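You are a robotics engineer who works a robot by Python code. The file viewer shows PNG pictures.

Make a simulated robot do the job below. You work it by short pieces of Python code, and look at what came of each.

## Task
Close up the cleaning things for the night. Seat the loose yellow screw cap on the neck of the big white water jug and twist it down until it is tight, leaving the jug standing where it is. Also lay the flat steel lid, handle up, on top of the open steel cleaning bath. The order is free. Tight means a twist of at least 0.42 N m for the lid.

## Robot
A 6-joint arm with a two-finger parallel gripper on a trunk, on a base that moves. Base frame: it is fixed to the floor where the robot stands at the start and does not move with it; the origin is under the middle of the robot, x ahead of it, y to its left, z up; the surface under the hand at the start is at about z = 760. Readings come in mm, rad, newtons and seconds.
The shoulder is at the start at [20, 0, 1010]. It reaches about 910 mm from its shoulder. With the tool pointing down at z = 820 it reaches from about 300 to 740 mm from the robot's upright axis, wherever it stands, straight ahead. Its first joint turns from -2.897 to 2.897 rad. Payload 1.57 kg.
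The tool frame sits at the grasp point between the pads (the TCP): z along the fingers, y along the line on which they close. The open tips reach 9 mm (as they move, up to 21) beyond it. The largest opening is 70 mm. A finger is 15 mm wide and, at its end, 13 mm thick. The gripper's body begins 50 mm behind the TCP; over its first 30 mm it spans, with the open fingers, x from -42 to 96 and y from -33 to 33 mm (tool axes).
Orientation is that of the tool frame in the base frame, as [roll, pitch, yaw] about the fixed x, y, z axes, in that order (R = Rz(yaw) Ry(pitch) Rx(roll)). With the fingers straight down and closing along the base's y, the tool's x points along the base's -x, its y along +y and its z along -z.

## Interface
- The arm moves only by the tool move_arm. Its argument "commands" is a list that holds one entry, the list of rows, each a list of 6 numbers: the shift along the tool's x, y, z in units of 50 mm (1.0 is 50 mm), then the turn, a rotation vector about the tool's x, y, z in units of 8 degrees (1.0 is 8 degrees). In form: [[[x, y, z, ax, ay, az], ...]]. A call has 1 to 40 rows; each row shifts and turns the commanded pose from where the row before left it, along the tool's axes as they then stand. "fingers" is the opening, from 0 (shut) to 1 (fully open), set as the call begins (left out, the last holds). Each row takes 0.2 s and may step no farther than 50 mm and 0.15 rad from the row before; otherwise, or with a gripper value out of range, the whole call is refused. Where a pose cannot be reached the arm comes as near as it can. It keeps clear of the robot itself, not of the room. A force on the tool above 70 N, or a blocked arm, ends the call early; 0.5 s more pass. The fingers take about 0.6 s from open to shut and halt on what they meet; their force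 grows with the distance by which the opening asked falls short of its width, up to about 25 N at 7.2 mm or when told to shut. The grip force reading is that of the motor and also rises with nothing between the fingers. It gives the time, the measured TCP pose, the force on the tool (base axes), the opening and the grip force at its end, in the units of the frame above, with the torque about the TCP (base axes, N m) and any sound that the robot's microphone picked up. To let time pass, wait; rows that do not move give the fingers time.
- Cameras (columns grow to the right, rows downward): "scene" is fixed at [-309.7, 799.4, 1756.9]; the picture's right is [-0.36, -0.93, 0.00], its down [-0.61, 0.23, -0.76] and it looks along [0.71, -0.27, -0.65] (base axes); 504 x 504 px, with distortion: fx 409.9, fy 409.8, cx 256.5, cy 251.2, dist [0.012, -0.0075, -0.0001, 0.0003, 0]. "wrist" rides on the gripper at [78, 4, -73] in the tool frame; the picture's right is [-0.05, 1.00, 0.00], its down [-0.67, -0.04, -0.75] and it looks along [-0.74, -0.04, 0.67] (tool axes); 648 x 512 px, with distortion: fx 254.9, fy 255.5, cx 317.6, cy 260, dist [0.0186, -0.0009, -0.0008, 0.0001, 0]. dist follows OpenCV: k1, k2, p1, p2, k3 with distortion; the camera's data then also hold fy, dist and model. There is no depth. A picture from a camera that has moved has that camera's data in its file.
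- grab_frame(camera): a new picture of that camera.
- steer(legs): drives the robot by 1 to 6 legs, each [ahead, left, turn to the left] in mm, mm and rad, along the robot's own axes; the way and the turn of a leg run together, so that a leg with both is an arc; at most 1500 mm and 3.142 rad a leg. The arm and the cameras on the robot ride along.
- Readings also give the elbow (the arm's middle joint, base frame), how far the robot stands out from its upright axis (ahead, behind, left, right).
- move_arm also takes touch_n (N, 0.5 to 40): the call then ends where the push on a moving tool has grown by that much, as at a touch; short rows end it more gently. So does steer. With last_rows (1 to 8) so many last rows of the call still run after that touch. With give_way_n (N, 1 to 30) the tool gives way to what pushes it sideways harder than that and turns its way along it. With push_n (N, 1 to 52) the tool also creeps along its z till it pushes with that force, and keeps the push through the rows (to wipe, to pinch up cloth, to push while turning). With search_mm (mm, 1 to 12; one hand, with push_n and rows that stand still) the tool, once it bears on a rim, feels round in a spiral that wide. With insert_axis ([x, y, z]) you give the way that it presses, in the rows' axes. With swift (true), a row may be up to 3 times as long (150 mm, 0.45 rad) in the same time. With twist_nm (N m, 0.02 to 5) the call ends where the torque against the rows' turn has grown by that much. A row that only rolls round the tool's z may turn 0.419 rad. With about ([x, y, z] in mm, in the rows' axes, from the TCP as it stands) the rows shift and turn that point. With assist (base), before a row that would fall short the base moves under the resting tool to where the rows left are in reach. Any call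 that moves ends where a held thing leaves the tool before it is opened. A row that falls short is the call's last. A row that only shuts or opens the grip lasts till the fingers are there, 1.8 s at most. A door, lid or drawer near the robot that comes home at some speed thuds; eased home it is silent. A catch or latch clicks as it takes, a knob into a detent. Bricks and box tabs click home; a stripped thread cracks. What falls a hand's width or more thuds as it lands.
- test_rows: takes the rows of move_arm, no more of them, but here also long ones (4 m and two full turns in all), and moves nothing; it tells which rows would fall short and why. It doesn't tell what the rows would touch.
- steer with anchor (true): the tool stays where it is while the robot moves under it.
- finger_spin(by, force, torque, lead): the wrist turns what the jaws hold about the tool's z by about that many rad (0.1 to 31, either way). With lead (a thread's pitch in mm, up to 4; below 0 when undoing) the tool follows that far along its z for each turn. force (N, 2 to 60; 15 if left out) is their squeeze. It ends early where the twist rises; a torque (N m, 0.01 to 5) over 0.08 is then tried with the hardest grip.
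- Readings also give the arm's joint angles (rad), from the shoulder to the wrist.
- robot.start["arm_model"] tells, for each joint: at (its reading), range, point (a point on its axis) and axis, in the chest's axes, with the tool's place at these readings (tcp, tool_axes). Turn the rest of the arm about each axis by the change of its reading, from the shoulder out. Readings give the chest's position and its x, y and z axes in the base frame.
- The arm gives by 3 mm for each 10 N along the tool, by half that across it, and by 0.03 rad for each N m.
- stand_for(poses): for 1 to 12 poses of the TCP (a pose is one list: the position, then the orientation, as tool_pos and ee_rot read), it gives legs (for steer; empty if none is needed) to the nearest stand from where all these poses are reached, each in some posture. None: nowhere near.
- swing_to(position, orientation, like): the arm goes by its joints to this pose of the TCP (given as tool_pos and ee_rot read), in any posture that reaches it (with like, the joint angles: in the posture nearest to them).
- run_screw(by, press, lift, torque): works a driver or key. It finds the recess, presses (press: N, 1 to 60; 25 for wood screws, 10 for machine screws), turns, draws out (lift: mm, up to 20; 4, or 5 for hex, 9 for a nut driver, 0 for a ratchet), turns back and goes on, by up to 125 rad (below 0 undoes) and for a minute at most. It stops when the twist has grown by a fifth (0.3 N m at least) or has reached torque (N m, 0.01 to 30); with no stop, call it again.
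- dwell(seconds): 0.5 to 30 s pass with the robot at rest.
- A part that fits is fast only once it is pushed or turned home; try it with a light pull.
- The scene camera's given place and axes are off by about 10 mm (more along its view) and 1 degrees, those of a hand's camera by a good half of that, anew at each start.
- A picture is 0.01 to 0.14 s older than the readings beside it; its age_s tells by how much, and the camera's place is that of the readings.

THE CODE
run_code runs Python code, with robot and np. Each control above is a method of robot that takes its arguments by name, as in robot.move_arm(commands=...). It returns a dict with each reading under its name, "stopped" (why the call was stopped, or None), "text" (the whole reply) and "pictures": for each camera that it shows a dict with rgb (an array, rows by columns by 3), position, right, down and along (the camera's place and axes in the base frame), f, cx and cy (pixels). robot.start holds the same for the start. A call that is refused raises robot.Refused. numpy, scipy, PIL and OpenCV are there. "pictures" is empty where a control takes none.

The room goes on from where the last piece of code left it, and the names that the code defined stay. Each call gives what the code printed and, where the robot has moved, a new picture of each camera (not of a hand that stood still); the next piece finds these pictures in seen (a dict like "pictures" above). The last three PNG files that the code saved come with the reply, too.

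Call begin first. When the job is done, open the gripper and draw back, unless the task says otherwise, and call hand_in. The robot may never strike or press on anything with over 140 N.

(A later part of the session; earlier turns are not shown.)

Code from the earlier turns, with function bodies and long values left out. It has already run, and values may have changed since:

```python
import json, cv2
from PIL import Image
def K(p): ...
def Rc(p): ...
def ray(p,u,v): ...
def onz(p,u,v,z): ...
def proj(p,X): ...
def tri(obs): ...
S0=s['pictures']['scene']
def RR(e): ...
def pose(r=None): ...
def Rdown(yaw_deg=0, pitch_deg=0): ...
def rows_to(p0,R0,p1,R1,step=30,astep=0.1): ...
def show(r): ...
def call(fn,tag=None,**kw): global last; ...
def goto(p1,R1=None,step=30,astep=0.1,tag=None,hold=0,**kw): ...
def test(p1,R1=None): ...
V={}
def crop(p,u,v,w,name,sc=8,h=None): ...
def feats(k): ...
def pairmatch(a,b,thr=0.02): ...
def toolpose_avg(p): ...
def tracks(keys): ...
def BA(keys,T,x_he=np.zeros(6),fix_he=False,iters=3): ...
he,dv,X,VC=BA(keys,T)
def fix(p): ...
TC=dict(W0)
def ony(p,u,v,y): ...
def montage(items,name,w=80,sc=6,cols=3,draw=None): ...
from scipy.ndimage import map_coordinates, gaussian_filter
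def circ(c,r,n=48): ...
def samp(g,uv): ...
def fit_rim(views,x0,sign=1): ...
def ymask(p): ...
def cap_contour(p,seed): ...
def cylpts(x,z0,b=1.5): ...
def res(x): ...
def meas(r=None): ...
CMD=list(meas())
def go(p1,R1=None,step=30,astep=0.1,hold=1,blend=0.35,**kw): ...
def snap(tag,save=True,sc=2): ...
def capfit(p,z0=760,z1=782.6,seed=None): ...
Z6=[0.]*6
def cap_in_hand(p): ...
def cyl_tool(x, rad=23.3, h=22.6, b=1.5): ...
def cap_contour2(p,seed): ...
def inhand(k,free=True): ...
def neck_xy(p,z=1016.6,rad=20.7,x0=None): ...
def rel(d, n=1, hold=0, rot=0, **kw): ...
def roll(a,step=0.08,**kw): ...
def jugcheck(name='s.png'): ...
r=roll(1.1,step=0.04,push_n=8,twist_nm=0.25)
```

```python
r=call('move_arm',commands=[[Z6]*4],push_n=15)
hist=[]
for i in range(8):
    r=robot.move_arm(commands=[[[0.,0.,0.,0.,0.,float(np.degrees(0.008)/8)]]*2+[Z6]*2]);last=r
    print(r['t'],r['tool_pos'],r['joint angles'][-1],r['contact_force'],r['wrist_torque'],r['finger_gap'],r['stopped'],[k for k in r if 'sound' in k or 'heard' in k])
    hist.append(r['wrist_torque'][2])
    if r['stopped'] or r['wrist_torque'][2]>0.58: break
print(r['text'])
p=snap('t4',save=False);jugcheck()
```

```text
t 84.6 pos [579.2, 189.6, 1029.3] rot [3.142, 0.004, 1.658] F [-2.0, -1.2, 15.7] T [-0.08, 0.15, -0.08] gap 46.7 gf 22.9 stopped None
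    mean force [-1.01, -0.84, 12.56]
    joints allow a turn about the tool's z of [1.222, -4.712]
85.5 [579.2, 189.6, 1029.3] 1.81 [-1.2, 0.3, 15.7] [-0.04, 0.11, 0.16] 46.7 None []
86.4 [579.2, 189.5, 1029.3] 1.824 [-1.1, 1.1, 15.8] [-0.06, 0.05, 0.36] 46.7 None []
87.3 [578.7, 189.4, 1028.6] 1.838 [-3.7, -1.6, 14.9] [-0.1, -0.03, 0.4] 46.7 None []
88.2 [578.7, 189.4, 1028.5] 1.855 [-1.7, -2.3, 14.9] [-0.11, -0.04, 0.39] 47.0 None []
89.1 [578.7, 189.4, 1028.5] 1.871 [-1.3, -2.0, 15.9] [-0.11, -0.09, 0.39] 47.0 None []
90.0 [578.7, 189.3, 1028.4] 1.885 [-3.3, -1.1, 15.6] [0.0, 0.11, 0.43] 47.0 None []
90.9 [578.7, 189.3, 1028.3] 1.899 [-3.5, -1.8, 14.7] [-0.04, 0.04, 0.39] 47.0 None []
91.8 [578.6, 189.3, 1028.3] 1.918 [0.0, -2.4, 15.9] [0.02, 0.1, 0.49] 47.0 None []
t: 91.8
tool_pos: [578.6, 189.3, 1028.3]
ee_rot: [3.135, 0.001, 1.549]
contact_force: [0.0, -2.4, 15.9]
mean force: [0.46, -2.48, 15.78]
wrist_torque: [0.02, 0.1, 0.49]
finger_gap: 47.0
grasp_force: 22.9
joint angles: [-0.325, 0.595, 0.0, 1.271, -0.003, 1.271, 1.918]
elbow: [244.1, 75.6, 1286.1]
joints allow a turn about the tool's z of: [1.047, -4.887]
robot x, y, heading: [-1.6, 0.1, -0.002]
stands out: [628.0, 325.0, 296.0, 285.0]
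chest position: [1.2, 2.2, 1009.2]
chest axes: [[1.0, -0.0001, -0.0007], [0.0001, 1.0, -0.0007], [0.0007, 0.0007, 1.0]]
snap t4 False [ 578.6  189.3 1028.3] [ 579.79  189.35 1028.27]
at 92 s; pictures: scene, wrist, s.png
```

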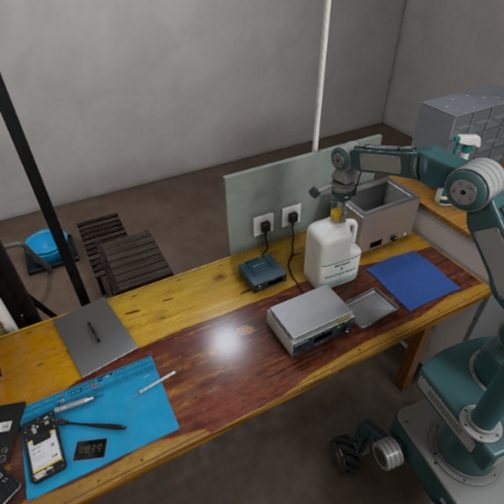

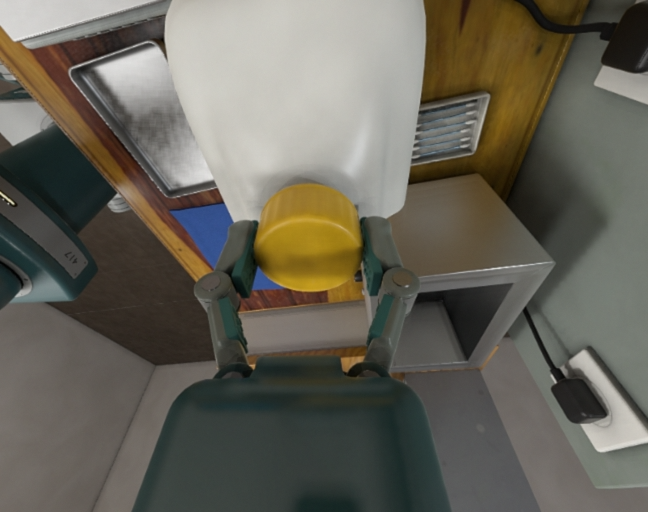

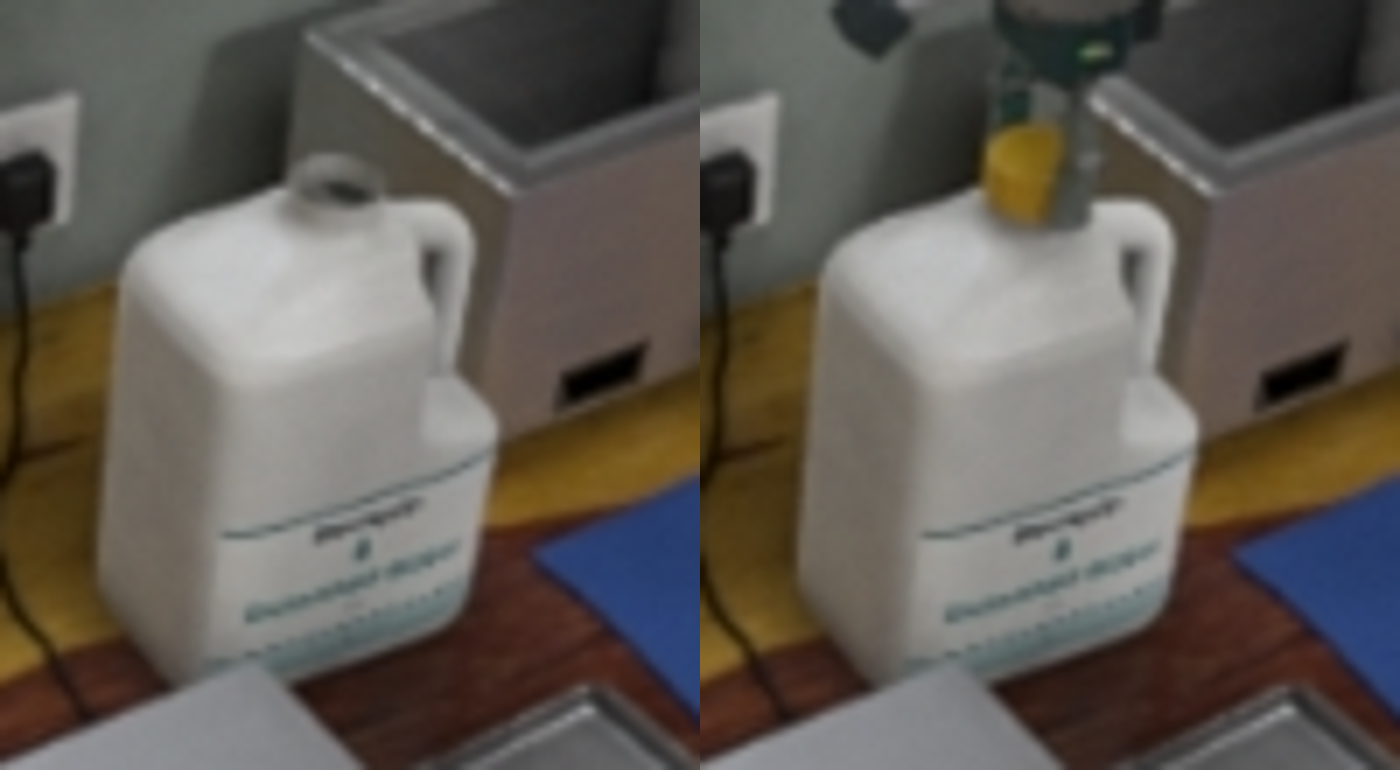

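```python
def unwrap(k,x=(-0.5,0.05,-4.3)):
    a=np.radians(np.arange(-70,70,0.5));zs=np.arange(4,20,0.5)
    P=np.array([[x[0]+23.3*np.cos(t),x[1]+23.3*np.sin(t),x[2]+z] for z in zs for t in a])
    g=V[k]['rgb'].astype(float)[...,:2].mean(2)
    return samp(g,proj(TC,P)).reshape(len(zs),len(a))
def ribplot(ks,name='m.png'):
    ims=[]
    for k in ks:
        u=unwrap(k);pr=u.mean(0);d=pr-gaussian_filter(pr,10)
        im=np.clip(128+np.tile(d,(30,1))*45,0,255).astype(np.uint8)
        im=cv2.resize(im,None,fx=5,fy=4);cv2.putText(im,k,(5,20),0,.7,0,2);ims.append(im)
    Image.fromarray(np.vstack(ims)).save(name)
ribplot(['n7','t1','t2','t3','t4'])
ims=[np.array(Image.fromarray(V[k]['rgb']).crop((230,160,390,310)).resize((800,750),Image.BICUBIC)) for k in['t3','t4']]
Image.fromarray(np.hstack(ims)).save('m2.png')
```

```text
at 92 s; pictures: m.png, m2.png
```

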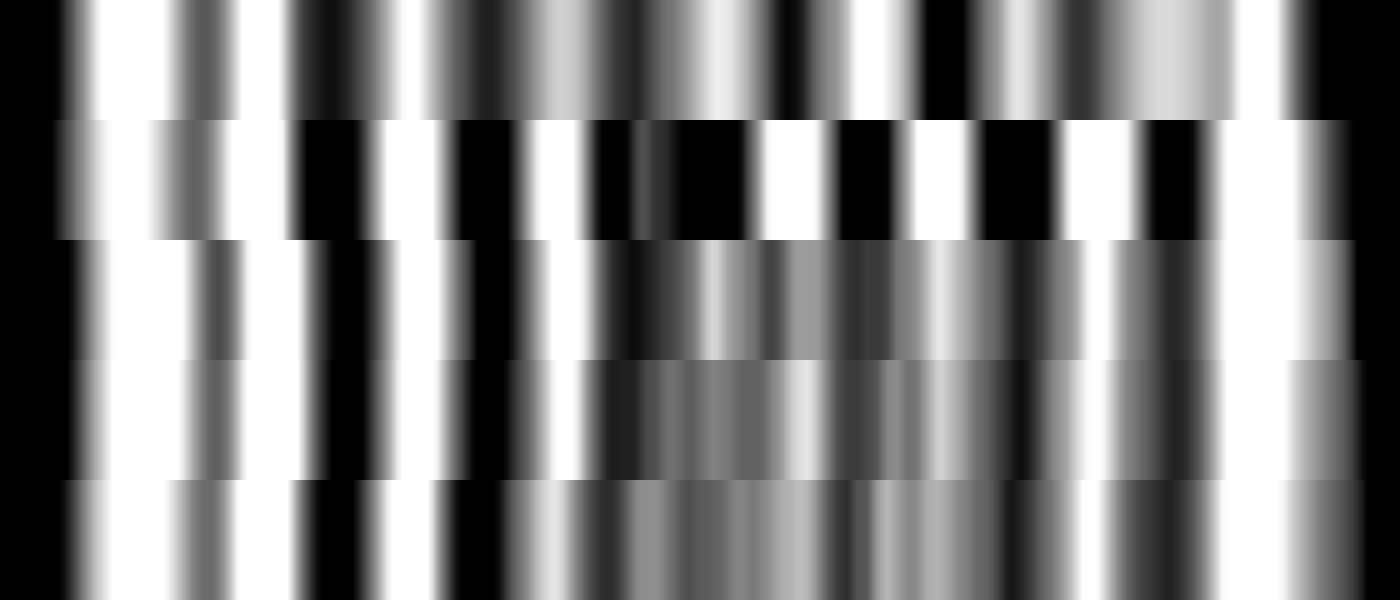

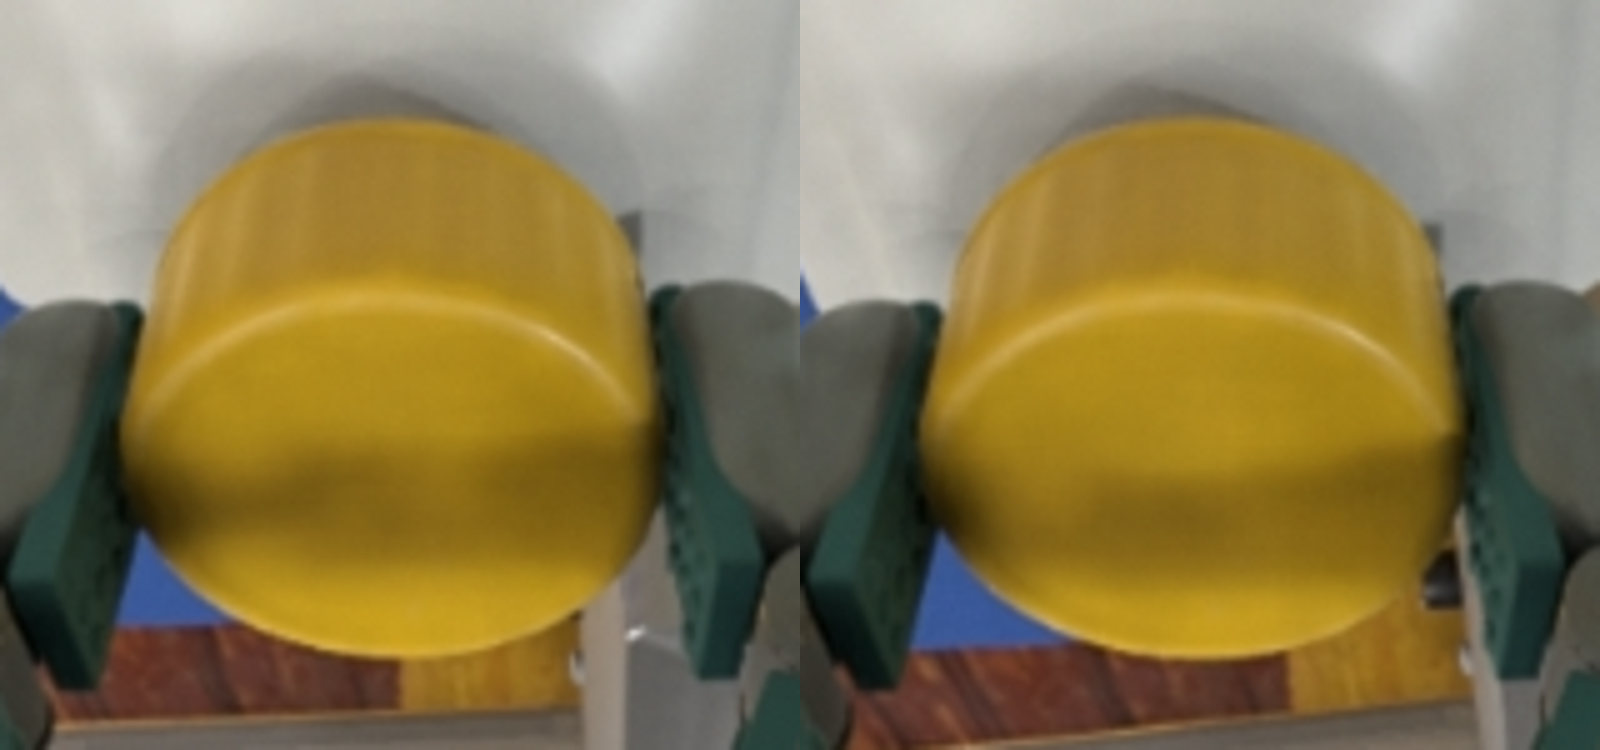

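```python
for i in range(10):
    r=robot.move_arm(commands=[[[0.,0.,0.,0.,0.,float(np.degrees(0.01)/8)]]*2+[Z6]*2]);last=r
    print(r['t'],r['tool_pos'],r['joint angles'][-1],r['contact_force'],r['wrist_torque'],r['finger_gap'],r['stopped'],[ (k,r[k]) for k in r if 'sound' in k or 'heard' in k])
    if r['stopped'] or r['wrist_torque'][2]>0.64: break
print(r['text'])
p=snap('t5',save=False);jugcheck();ribplot(['t2','t3','t4','t5'])
```

```text
92.7 [578.6, 189.2, 1028.2] 1.936 [0.8, -0.9, 15.7] [-0.01, 0.13, 0.53] 47.0 None []
93.6 [578.7, 189.2, 1028.1] 1.95 [-2.0, -1.4, 15.7] [-0.02, 0.1, 0.54] 47.0 None []
94.5 [578.7, 189.2, 1028.1] 1.974 [-3.0, -1.9, 15.6] [0.04, 0.09, 0.56] 47.0 None []
95.4 [578.7, 189.2, 1028.1] 1.986 [-2.6, -2.0, 15.3] [-0.04, 0.14, 0.58] 47.0 None []
96.3 [579.4, 189.4, 1028.0] 2.012 [0.7, -3.2, 13.2] [0.01, 0.02, 0.6] 47.0 None []
97.2 [579.4, 189.4, 1028.0] 2.03 [1.2, -1.5, 13.5] [-0.03, 0.16, 0.61] 47.0 None []
98.1 [579.4, 189.4, 1028.0] 2.051 [0.1, -0.2, 13.0] [0.02, 0.1, 0.74] 47.0 None []
t: 98.1
tool_pos: [579.4, 189.4, 1028.0]
ee_rot: [3.137, 0.003, 1.416]
contact_force: [0.1, -0.2, 13.0]
mean force: [-1.01, 0.42, 13.9]
wrist_torque: [0.02, 0.1, 0.74]
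finger_gap: 47.0
grasp_force: 23.0
joint angles: [-0.325, 0.595, 0.0, 1.269, -0.005, 1.272, 2.051]
elbow: [243.1, 74.7, 1287.4]
joints allow a turn about the tool's z of: [0.873, -5.061]
robot x, y, heading: [-1.7, 0.2, -0.002]
stands out: [628.0, 325.0, 295.0, 285.0]
chest position: [1.1, 2.6, 1009.1]
chest axes: [[1.0, 0.0001, -0.0007], [-0.0001, 1.0, -0.0011], [0.0007, 0.0011, 1.0]]
snap t5 False [ 579.4  189.4 1028. ] [ 580.1   189.07 1027.7 ]
at 98 s; pictures: scene, wrist, s.png, m.png
```

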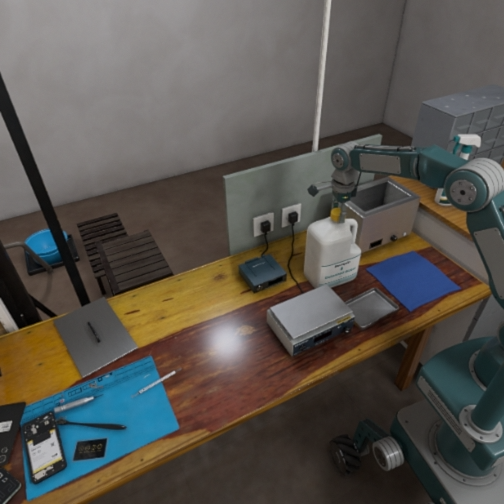

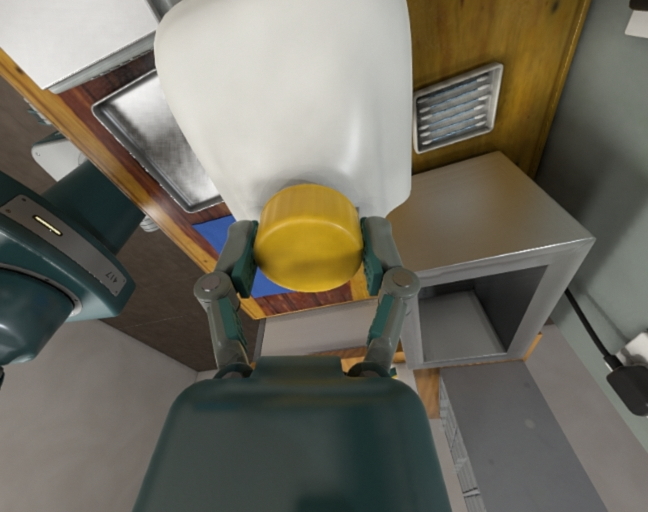

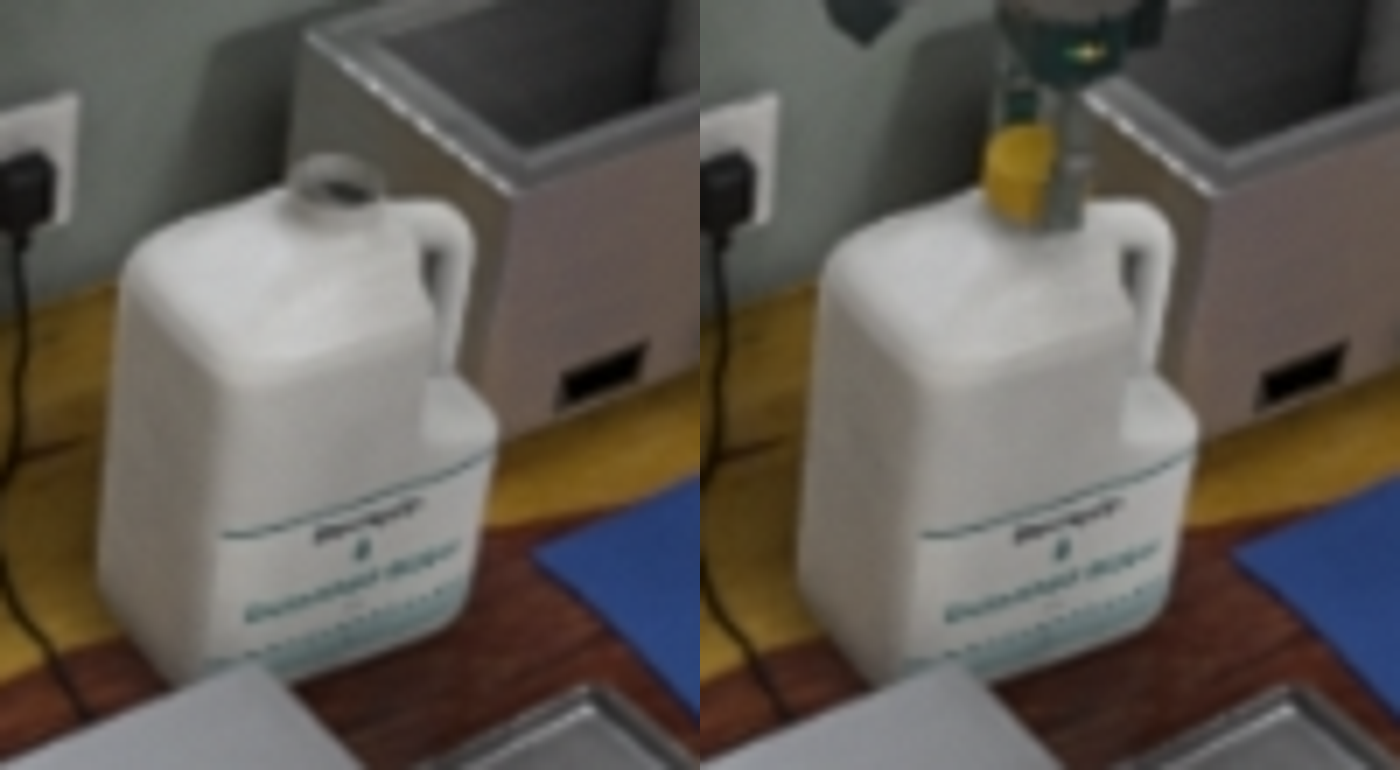

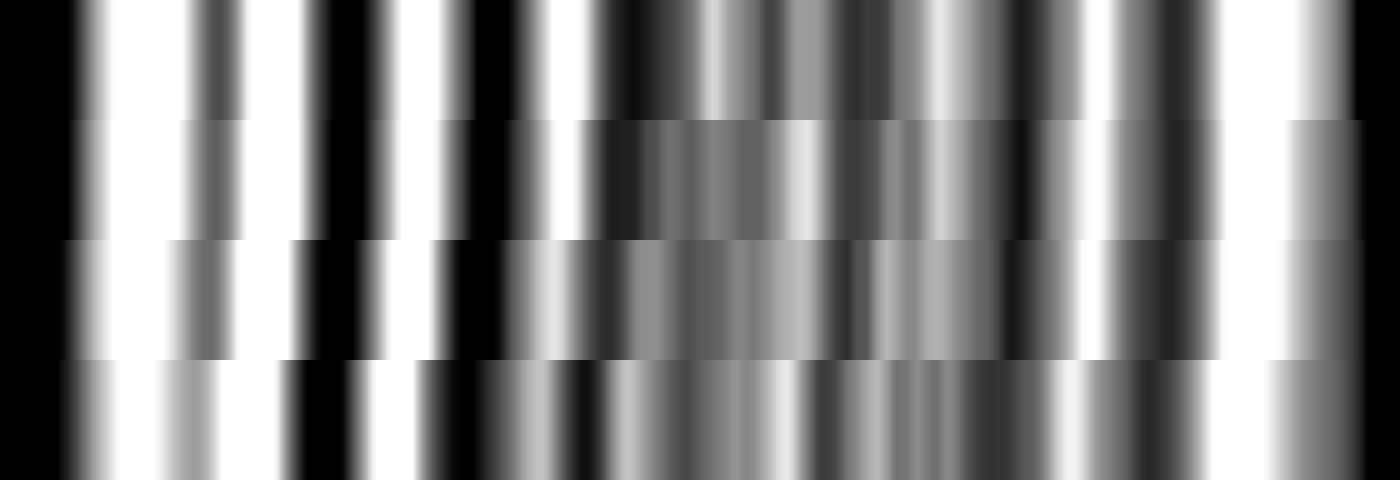

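```python
r=call('dwell',seconds=0.6)
r=call('move_arm',commands=[[[0,0,0,0,0,float(np.degrees(-0.012)/8)]]+[[0,0,-2.0/50,0,0,0]]*2+[Z6]*2])
r=call('move_arm',commands=[[[0,0,-1.3/50,0,0,0]]+[Z6]*3])
r=call('move_arm',commands=[[[0,0,1.0/50,0,0,0]]+[Z6]*2])
r=call('move_arm',commands=[[Z6]*4],fingers=0.95)
r=call('move_arm',commands=[[[0,0,-10/50,0,0,0]]*7+[Z6]])
CMD[:]=pose()
p=snap('t6');jugcheck()
```

```text
t 98.7 pos [579.4, 189.4, 1028.0] rot [3.137, 0.001, 1.416] F [0.4, -0.6, 13.7] T [0.07, 0.17, 0.66] gap 47.0 gf 23.0 stopped None
    mean force [-1.09, 0.11, 13.24]
t 99.8 pos [579.4, 189.4, 1028.0] rot [3.135, 0.005, 1.418] F [-1.9, -0.6, 7.8] T [-0.06, -0.06, 0.34] gap 47.0 gf 23.1 stopped None
    mean force [-2.85, -1.87, 7.77]
    joints allow a turn about the tool's z of [0.873, -5.061]
t 100.7 pos [579.4, 189.4, 1028.1] rot [3.134, 0.005, 1.42] F [-3.9, -2.2, 4.4] T [-0.09, -0.17, 0.43] gap 47.0 gf 22.8 stopped None
    mean force [-3.5, -2.31, 4.28]
    joints allow a turn about the tool's z of [0.873, -5.061]
t 101.4 pos [579.4, 189.5, 1028.1] rot [3.135, 0.006, 1.42] F [-2.7, -1.7, 5.6] T [-0.1, -0.15, 0.44] gap 47.0 gf 23.1 stopped None
    mean force [-3.24, -2.18, 6.08]
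    joints allow a turn about the tool's z of [0.873, -5.061]
t 103.5 pos [579.2, 188.5, 1028.6] rot [3.138, 0.008, 1.421] F [0.7, -0.3, 0.0] T [-0.03, 0.05, 0.01] gap 66.2 gf 0.0 stopped None
    mean force [0.3, -0.29, -0.44]
    joints allow a turn about the tool's z of [0.873, -5.061]
t 105.2 pos [579.1, 187.8, 1094.1] rot [-3.14, -0.001, 1.409] F [0.4, -0.6, 0.0] T [0.03, 0.02, -0.05] gap 66.2 gf 0.1 stopped None
    joints allow a turn about the tool's z of [0.873, -5.061]
snap t6 False [ 579.1  187.8 1094.1] [ 579.66  188.15 1093.68]
at 105 s; pictures: scene, wrist, t6.png, s.png
```

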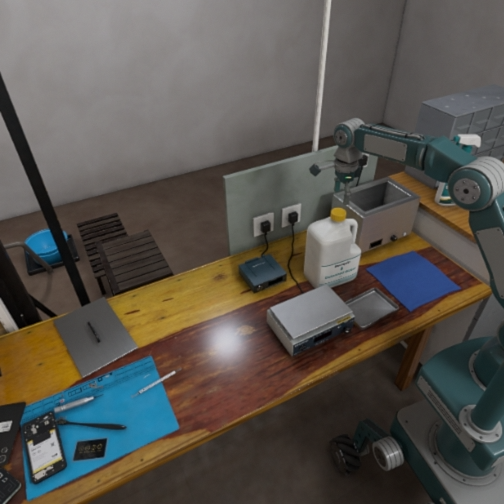

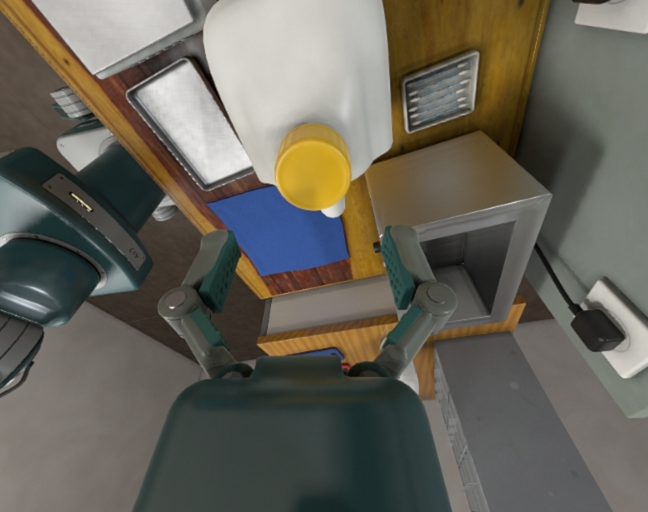

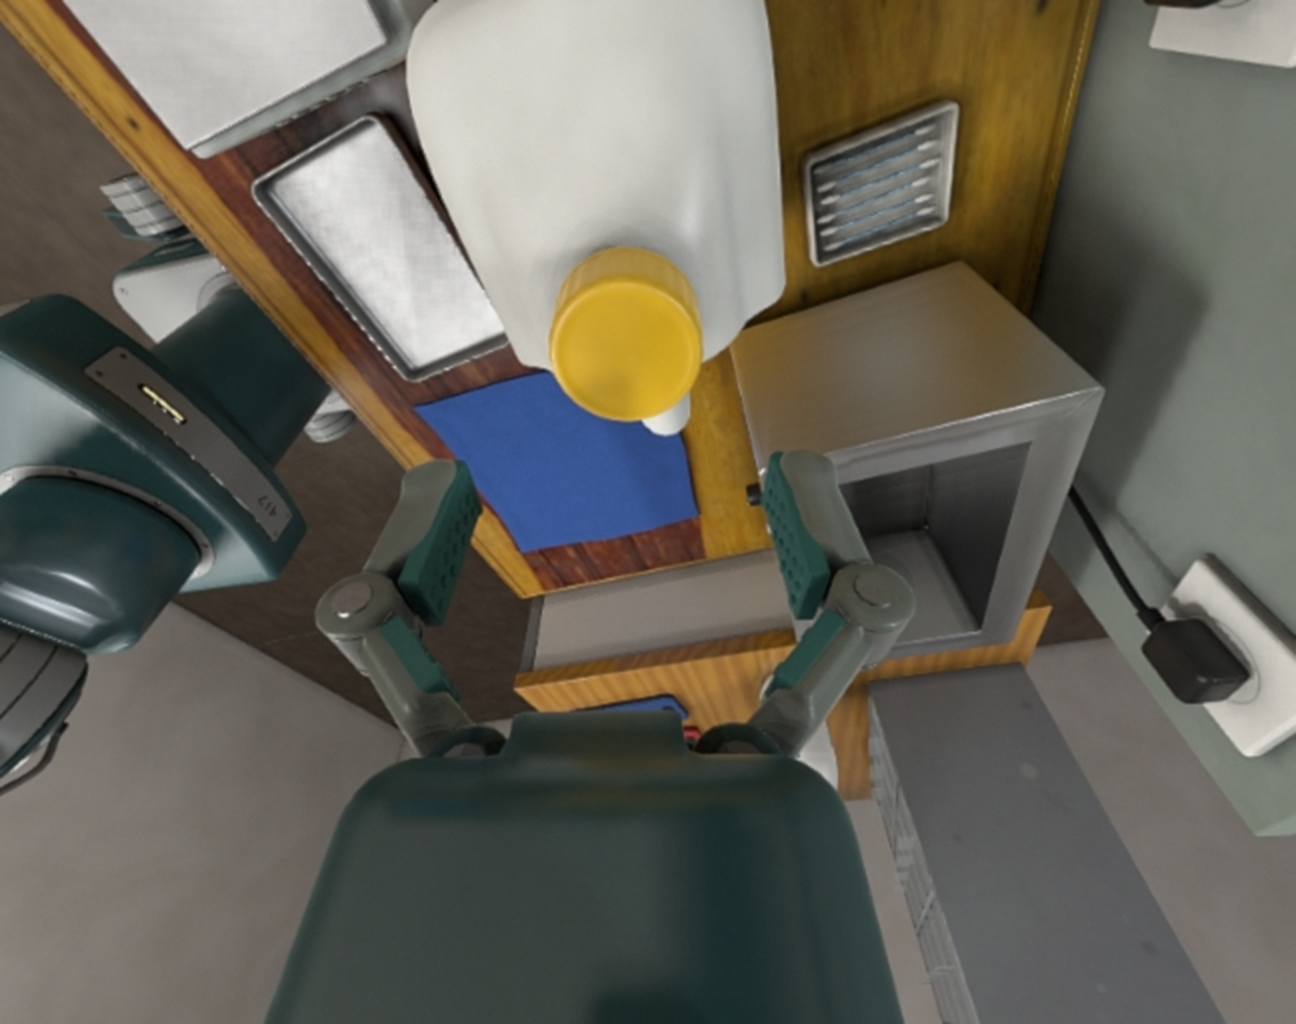

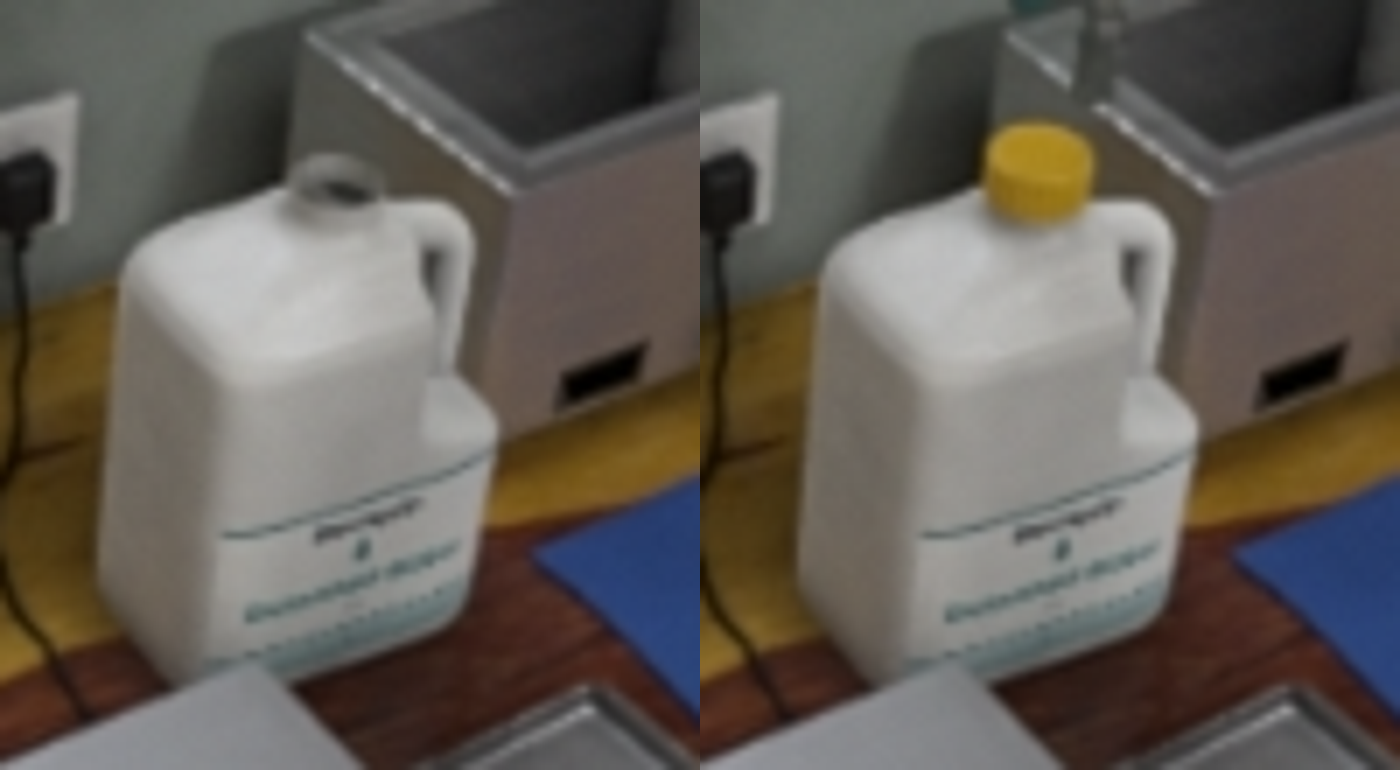

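```python
r=go([500,230,1150],Rdown(-20),hold=0)
r=go([200,420,1120],Rdown(110),hold=1)
p=snap('f1')
print(robot.stand_for(poses=[[595,978,785,np.pi,0,np.radians(16-180)],[595,978,900,np.pi,0,np.radians(16-180)]])['text'])
print(robot.stand_for(poses=[[734,-71,975,np.pi,0,np.radians(97-180)],[734,-71,1100,np.pi,0,np.radians(97-180)]])['text'])
```

```text
t 109.2 pos [499.9, 229.8, 1150.8] rot [-3.137, 0.001, 2.793] F [-0.6, -1.0, 1.5] T [-0.01, 0.0, 0.01] gap 66.2 gf 0.0 stopped None
    joints allow a turn about the tool's z of [2.094, -3.665]
   meas [ 499.9  229.8 1150.8] err [-0.1 -0.2  0.8] tilt(deg) [-0.04 -0.27]
t 114.4 pos [200.0, 421.2, 1119.5] rot [3.142, -0.007, -1.223] F [0.0, -0.4, -0.1] T [0.01, 0.0, 0.0] gap 66.2 gf 0.0 stopped None
    joints allow a turn about the tool's z of [3.665, -2.269]
   meas [ 200.   421.2 1119.5] err [ 0.   1.2 -0.5] tilt(deg) [ 0.16 -0.37]
snap f1 False [ 200.   421.2 1119.5] [ 200.46  421.29 1119.2 ]
legs: [[0.0, 675.0, 0.0], [0.0, 0.0, 0.262]]
legs: [[1050.0, 300.0, 0.0]]
at 114 s; pictures: scene, wrist, f1.png
```

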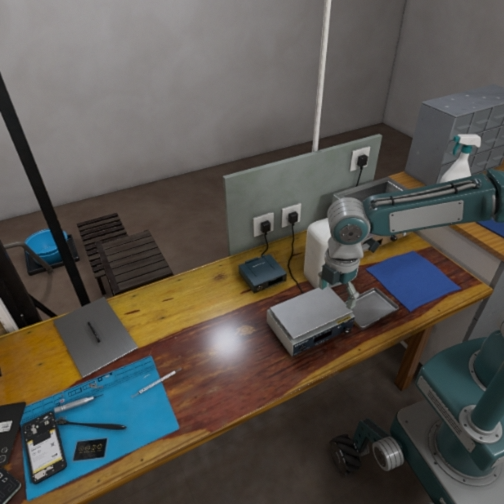

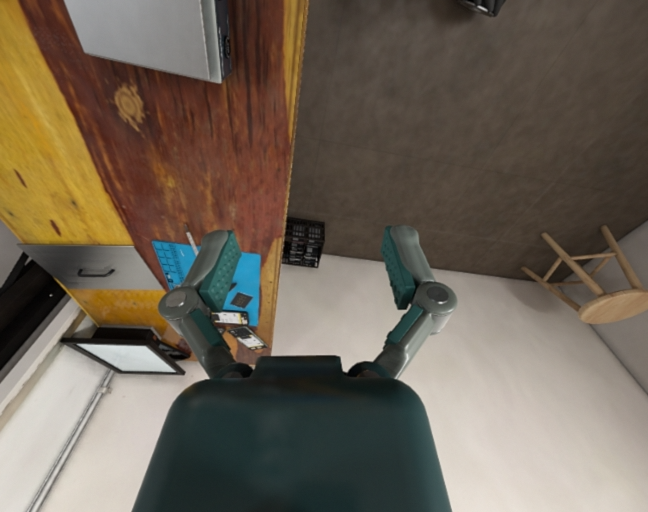

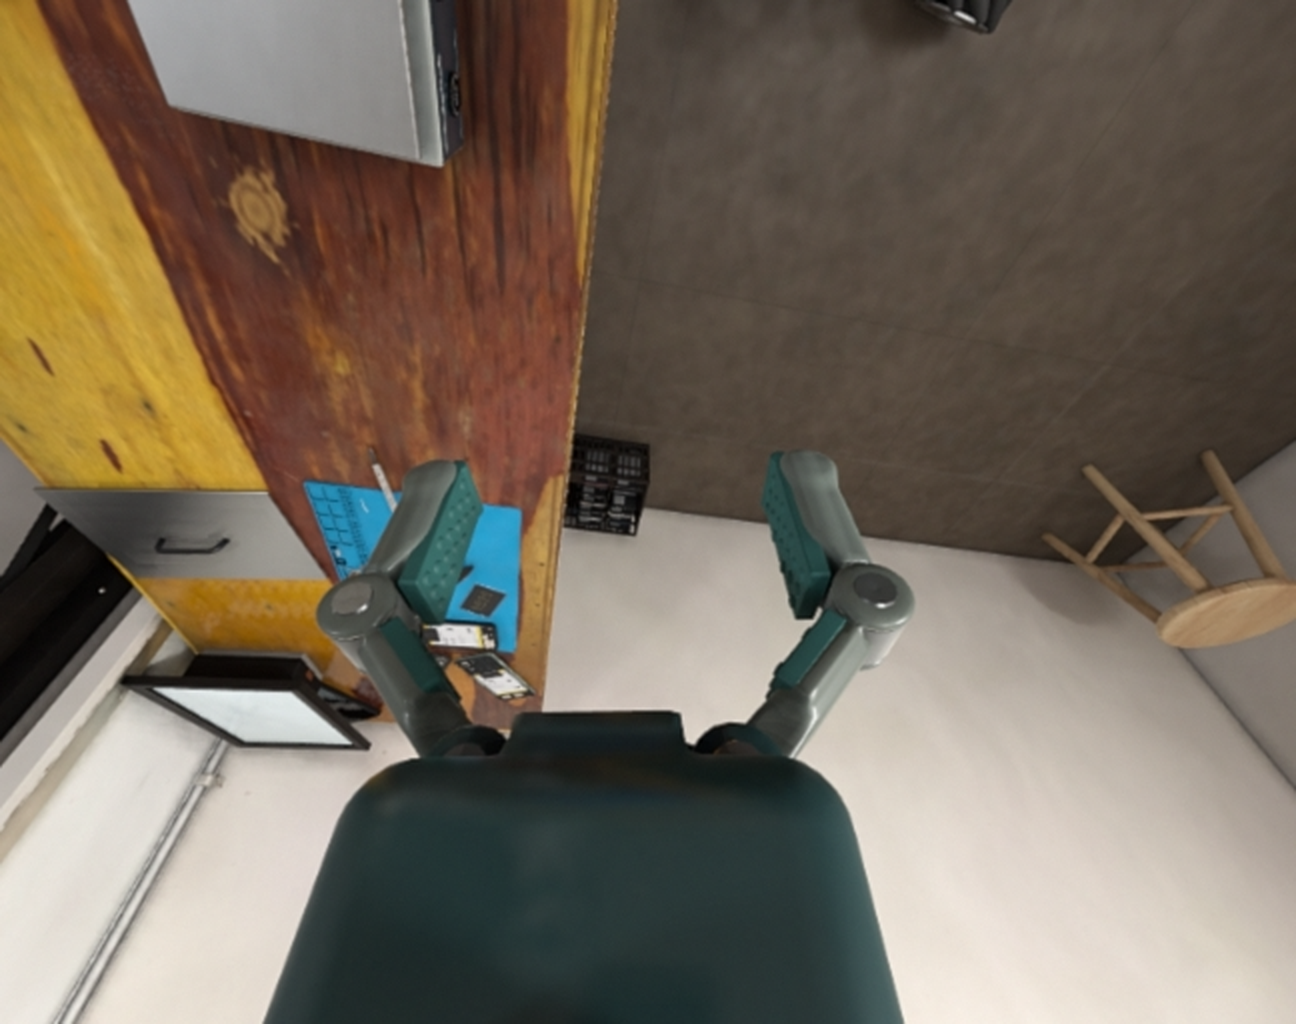

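```python
G={k:fix(V[k]) for k in V}
print('417',tri([(G['t6'],134,251.5),(G['n1'],468.5,270),(G['n4'],481.5,289),(G['t5'],112,276),(G['t3'],42,240)]))
print('table front',[onz(G['f1'],u/2,v/2,760) for u,v in[(618,0),(575,400),(545,700)]],[onz(VC['a6'],u/2,v/2,760) for u,v in[(187,0),(260,558)]])
print('crate',onz(G['f1'],650/2,443/2,0),'stool',onz(G['f1'],1208/2,452/2,0),onz(G['f1'],1088/2,467/2,0))
print('wheel',onz(G['f1'],990/2,30/2,80))
print('scene wheel',onz(S0,1040/3,1410/3,0),onz(S0,990/3,1350/3,80),'leg',onz(S0,1210/3,1170/3,0),onz(S0,1187/3,1150/3,0))
r=go([215,200,1020],Rdown(-100),hold=1)
p=snap('f2')
```

```text
417 (array([152.92, -26.37, 804.78]), [3.1, 2.0, 4.7, 4.2, 4.7])
table front [array([228.81, 361.01, 760.  ]), array([193.64, 639.5 , 760.  ]), array([  99.03, 1337.61,  760.  ])] [array([248.86, 227.79, 760.  ]), array([ 315.72, -290.48,  760.  ])]
crate [ -93.   1226.95    0.  ] stool [-1648.49   769.05     0.  ] [-1378.48   913.8      0.  ]
wheel [-319.78  246.57   80.  ]
scene wheel [204.6  212.02   0.  ] [271.13 262.22  80.  ] leg [ 421.69 -220.96    0.  ] [ 464.03 -208.24    0.  ]
t 119.6 pos [210.5, 250.6, 1042.4] rot [3.13, -0.005, 0.804] F [-0.2, 1.0, 0.1] T [-0.01, 0.04, 0.02] gap 66.2 gf 0.0 stopped None
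    out of reach, approached as far as the arm can row 22 (row 22: joint 6 at its end (1 is at the shoulder); short by 11.0 mm and 0.105 rad)
    joints allow a turn about the tool's z of [5.934, 0.0]
   meas [ 210.5  250.6 1042.4] err [-4.5 50.6 22.4] tilt(deg) [ 0.68 -0.25]
snap f2 False [ 210.5  250.6 1042.4] [ 210.11  251.55 1042.22]
at 120 s; pictures: scene, wrist, f2.png
```

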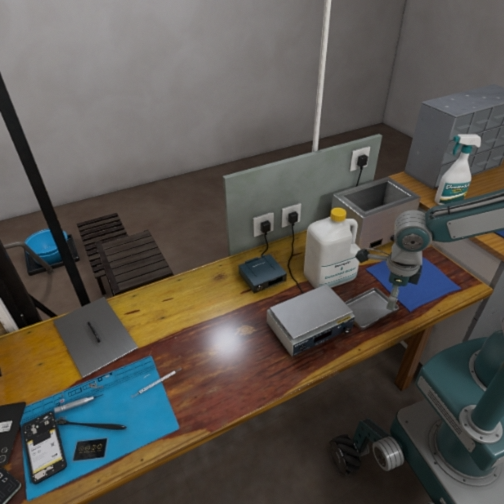

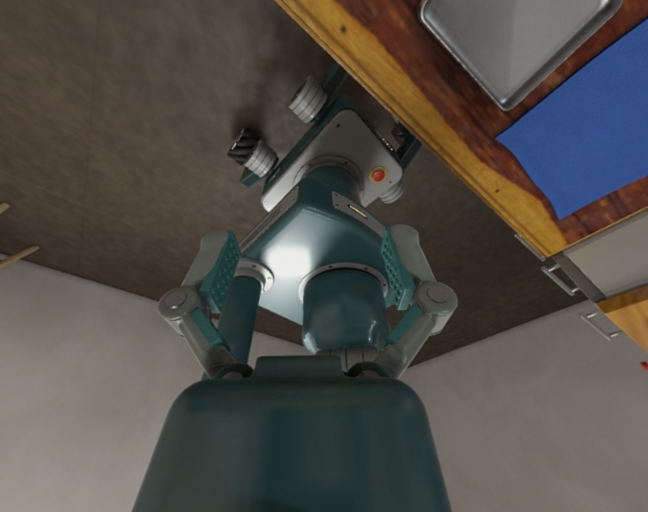

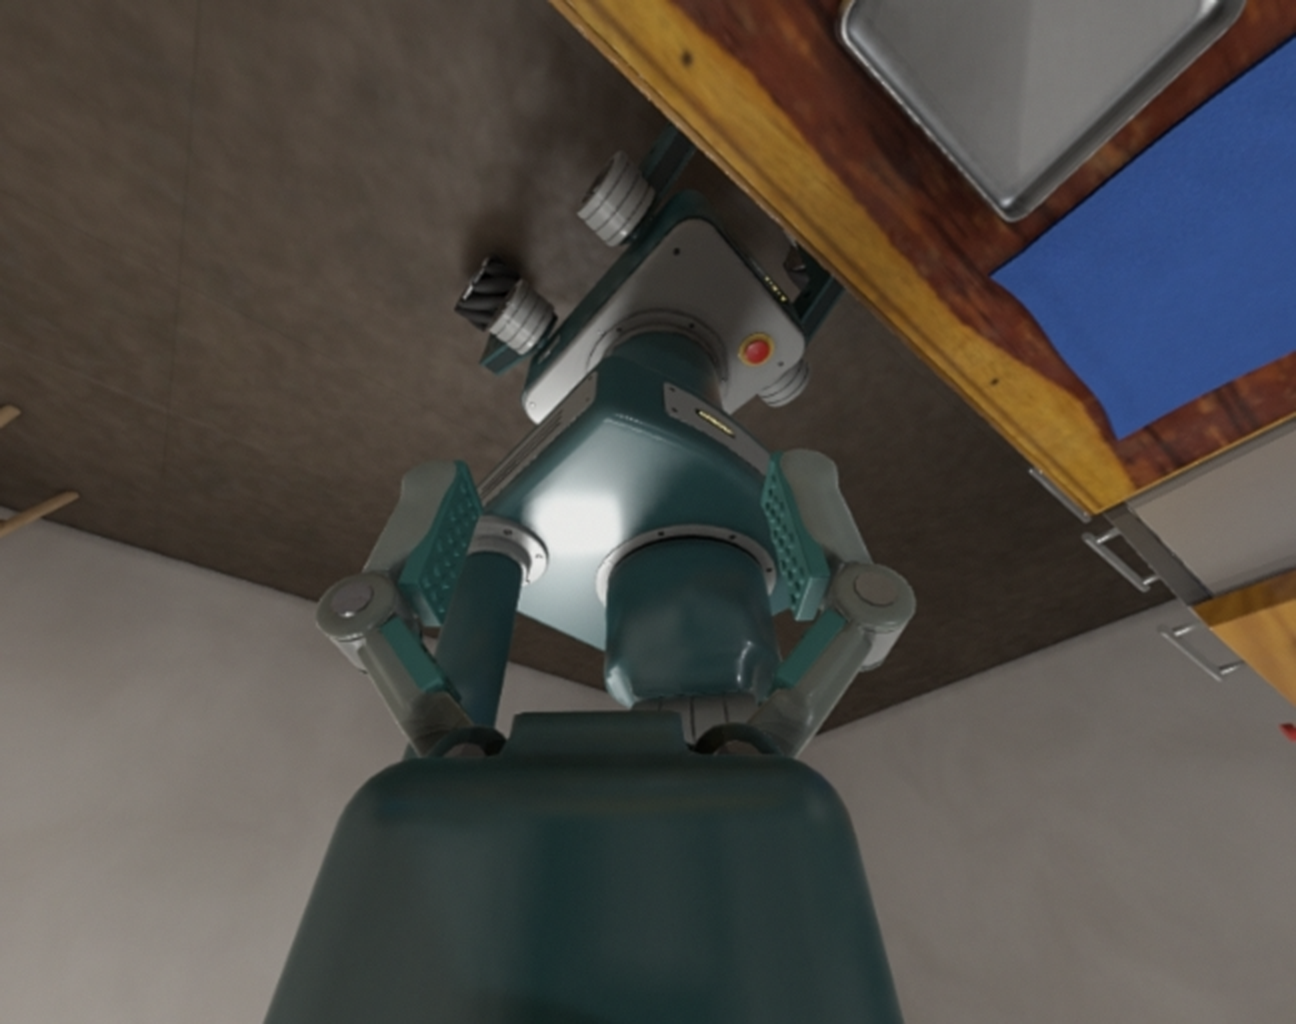

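```python
r=go([380,230,1150],Rdown(16),hold=0)
r=call('steer',legs=[[-70,760,0]])
print(r['text'])
CMD[:]=pose()
p=snap('l1')
```

```text
t 120.0 pos [208.5, 253.1, 1042.6] rot [3.131, -0.005, 0.811] F [-0.1, 0.8, 0.0] T [0.02, 0.0, -0.02] gap 66.2 gf 0.0 stopped None
    out of reach, approached as far as the arm can row 1 (row 1: joint 6 at its end (1 is at the shoulder); short by 8.0 mm and 0.087 rad)
    joints allow a turn about the tool's z of [5.934, 0.0]
   meas [ 208.5  253.1 1042.6] err [-171.5   23.1 -107.4] tilt(deg) [ 0.64 -0.21]
t 124.7 pos [143.5, 1008.7, 1042.5] rot [3.123, 0.0, 0.805] F [-0.1, 0.3, 0.2] T [0.0, -0.03, 0.02] gap 66.2 gf 0.0 stopped None
t: 124.7
tool_pos: [143.5, 1008.7, 1042.5]
ee_rot: [3.123, 0.0, 0.805]
contact_force: [-0.1, 0.3, 0.2]
wrist_torque: [0.0, -0.03, 0.02]
finger_gap: 66.2
grasp_force: 0.0
joint angles: [-0.935, -0.157, 0.0, 2.227, -0.021, 1.072, -3.009]
elbow: [-58.5, 742.2, 1375.4]
robot x, y, heading: [-64.9, 758.5, -0.004]
stands out: [340.0, 339.0, 336.0, 296.0]
chest position: [-67.5, 761.0, 1008.0]
chest axes: [[1.0, -0.006, -0.0004], [0.006, 1.0, -0.0027], [0.0004, 0.0027, 1.0]]
snap l1 False [ 143.5 1008.7 1042.5] [ 144.18 1008.8  1042.89]
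at 125 s; pictures: scene, wrist, l1.png
```

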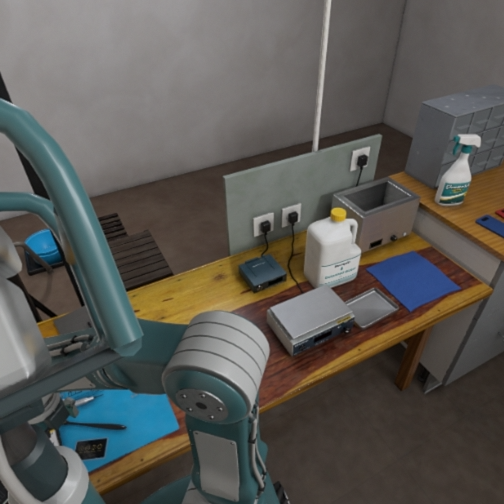

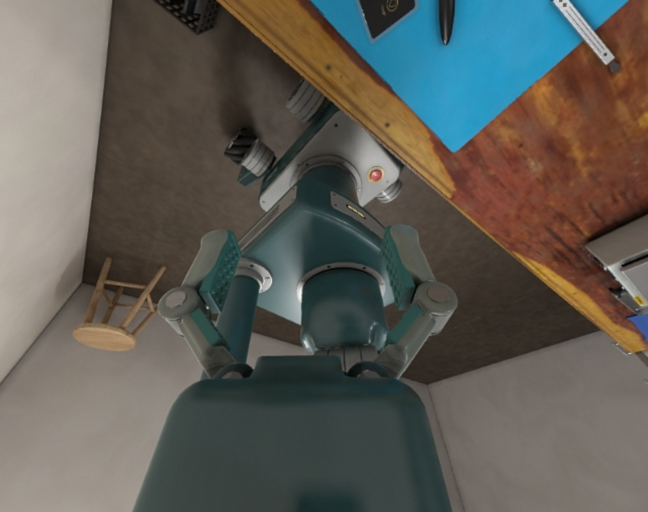

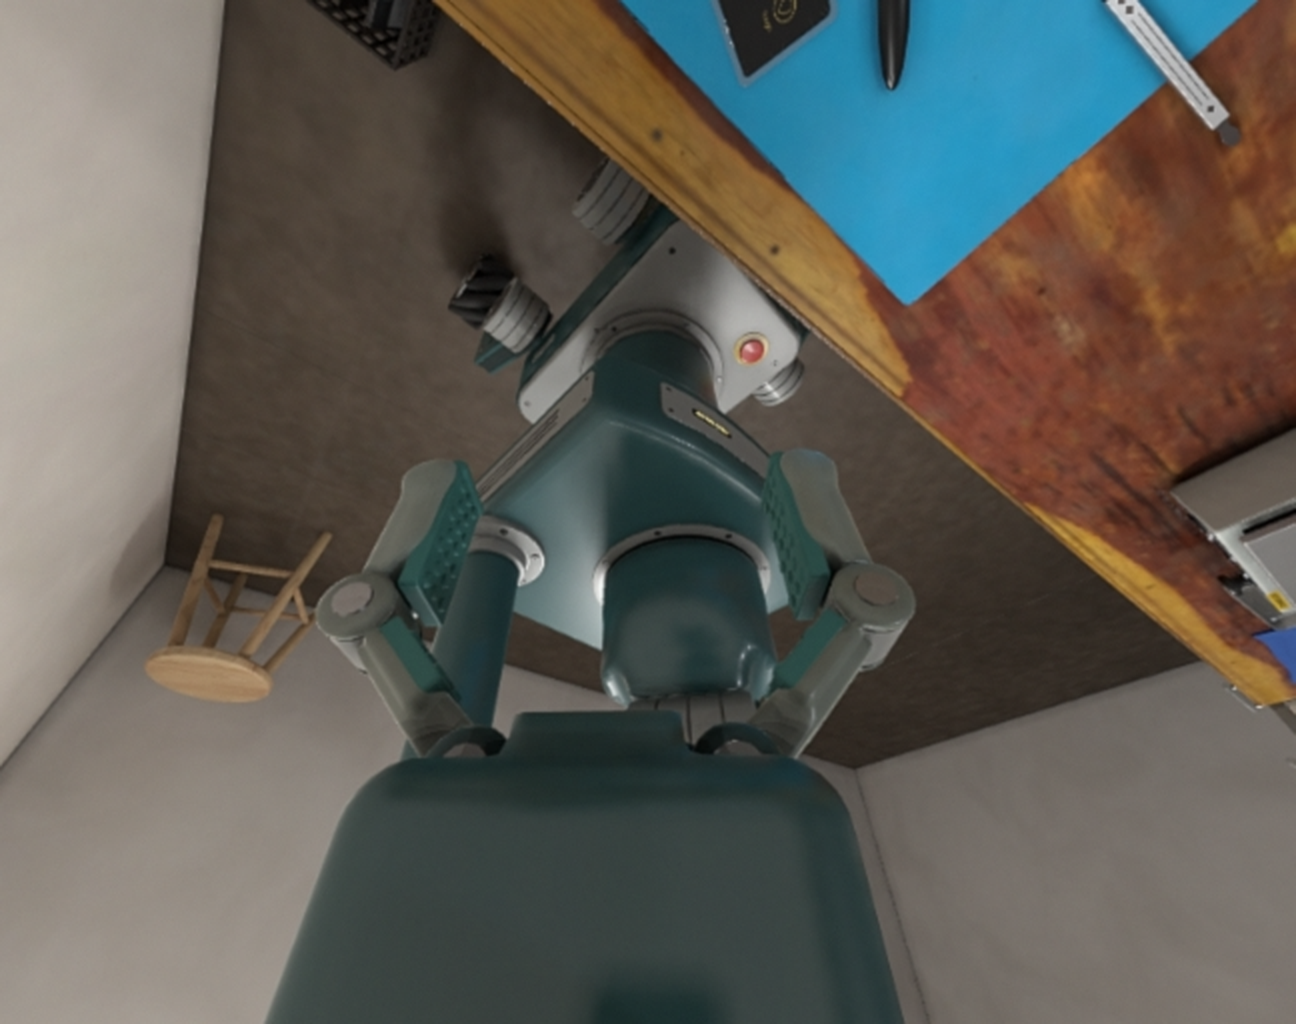

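```python
r=go([330,960,1060],Rdown(120),hold=0)
r=go([500,950,1000],Rdown(16,-10),hold=2)
p=snap('l2')
```

```text
t 129.5 pos [329.1, 960.8, 1061.2] rot [-3.141, -0.001, -1.045] F [0.5, 0.2, 0.1] T [-0.03, -0.01, 0.01] gap 66.2 gf 0.1 stopped None
    joints allow a turn about the tool's z of [4.538, -1.396]
   meas [ 329.1  960.8 1061.2] err [-0.9  0.8  1.2] tilt(deg) [ 0.06 -0.03]
t 134.0 pos [501.4, 949.6, 1000.5] rot [3.137, -0.172, -2.865] F [-0.1, 0.1, 0.3] T [0.0, -0.06, 0.01] gap 66.2 gf 0.0 stopped None
    mean force [-0.09, -0.33, 0.18]
    joints allow a turn about the tool's z of [2.967, -2.967]
   meas [ 501.4  949.6 1000.5] err [ 1.4 -0.4  0.5] tilt(deg) [-9.51 -2.42]
snap l2 False [ 501.4  949.6 1000.5] [ 501.1   949.28 1000.77]
at 134 s; pictures: scene, wrist, l2.png
```

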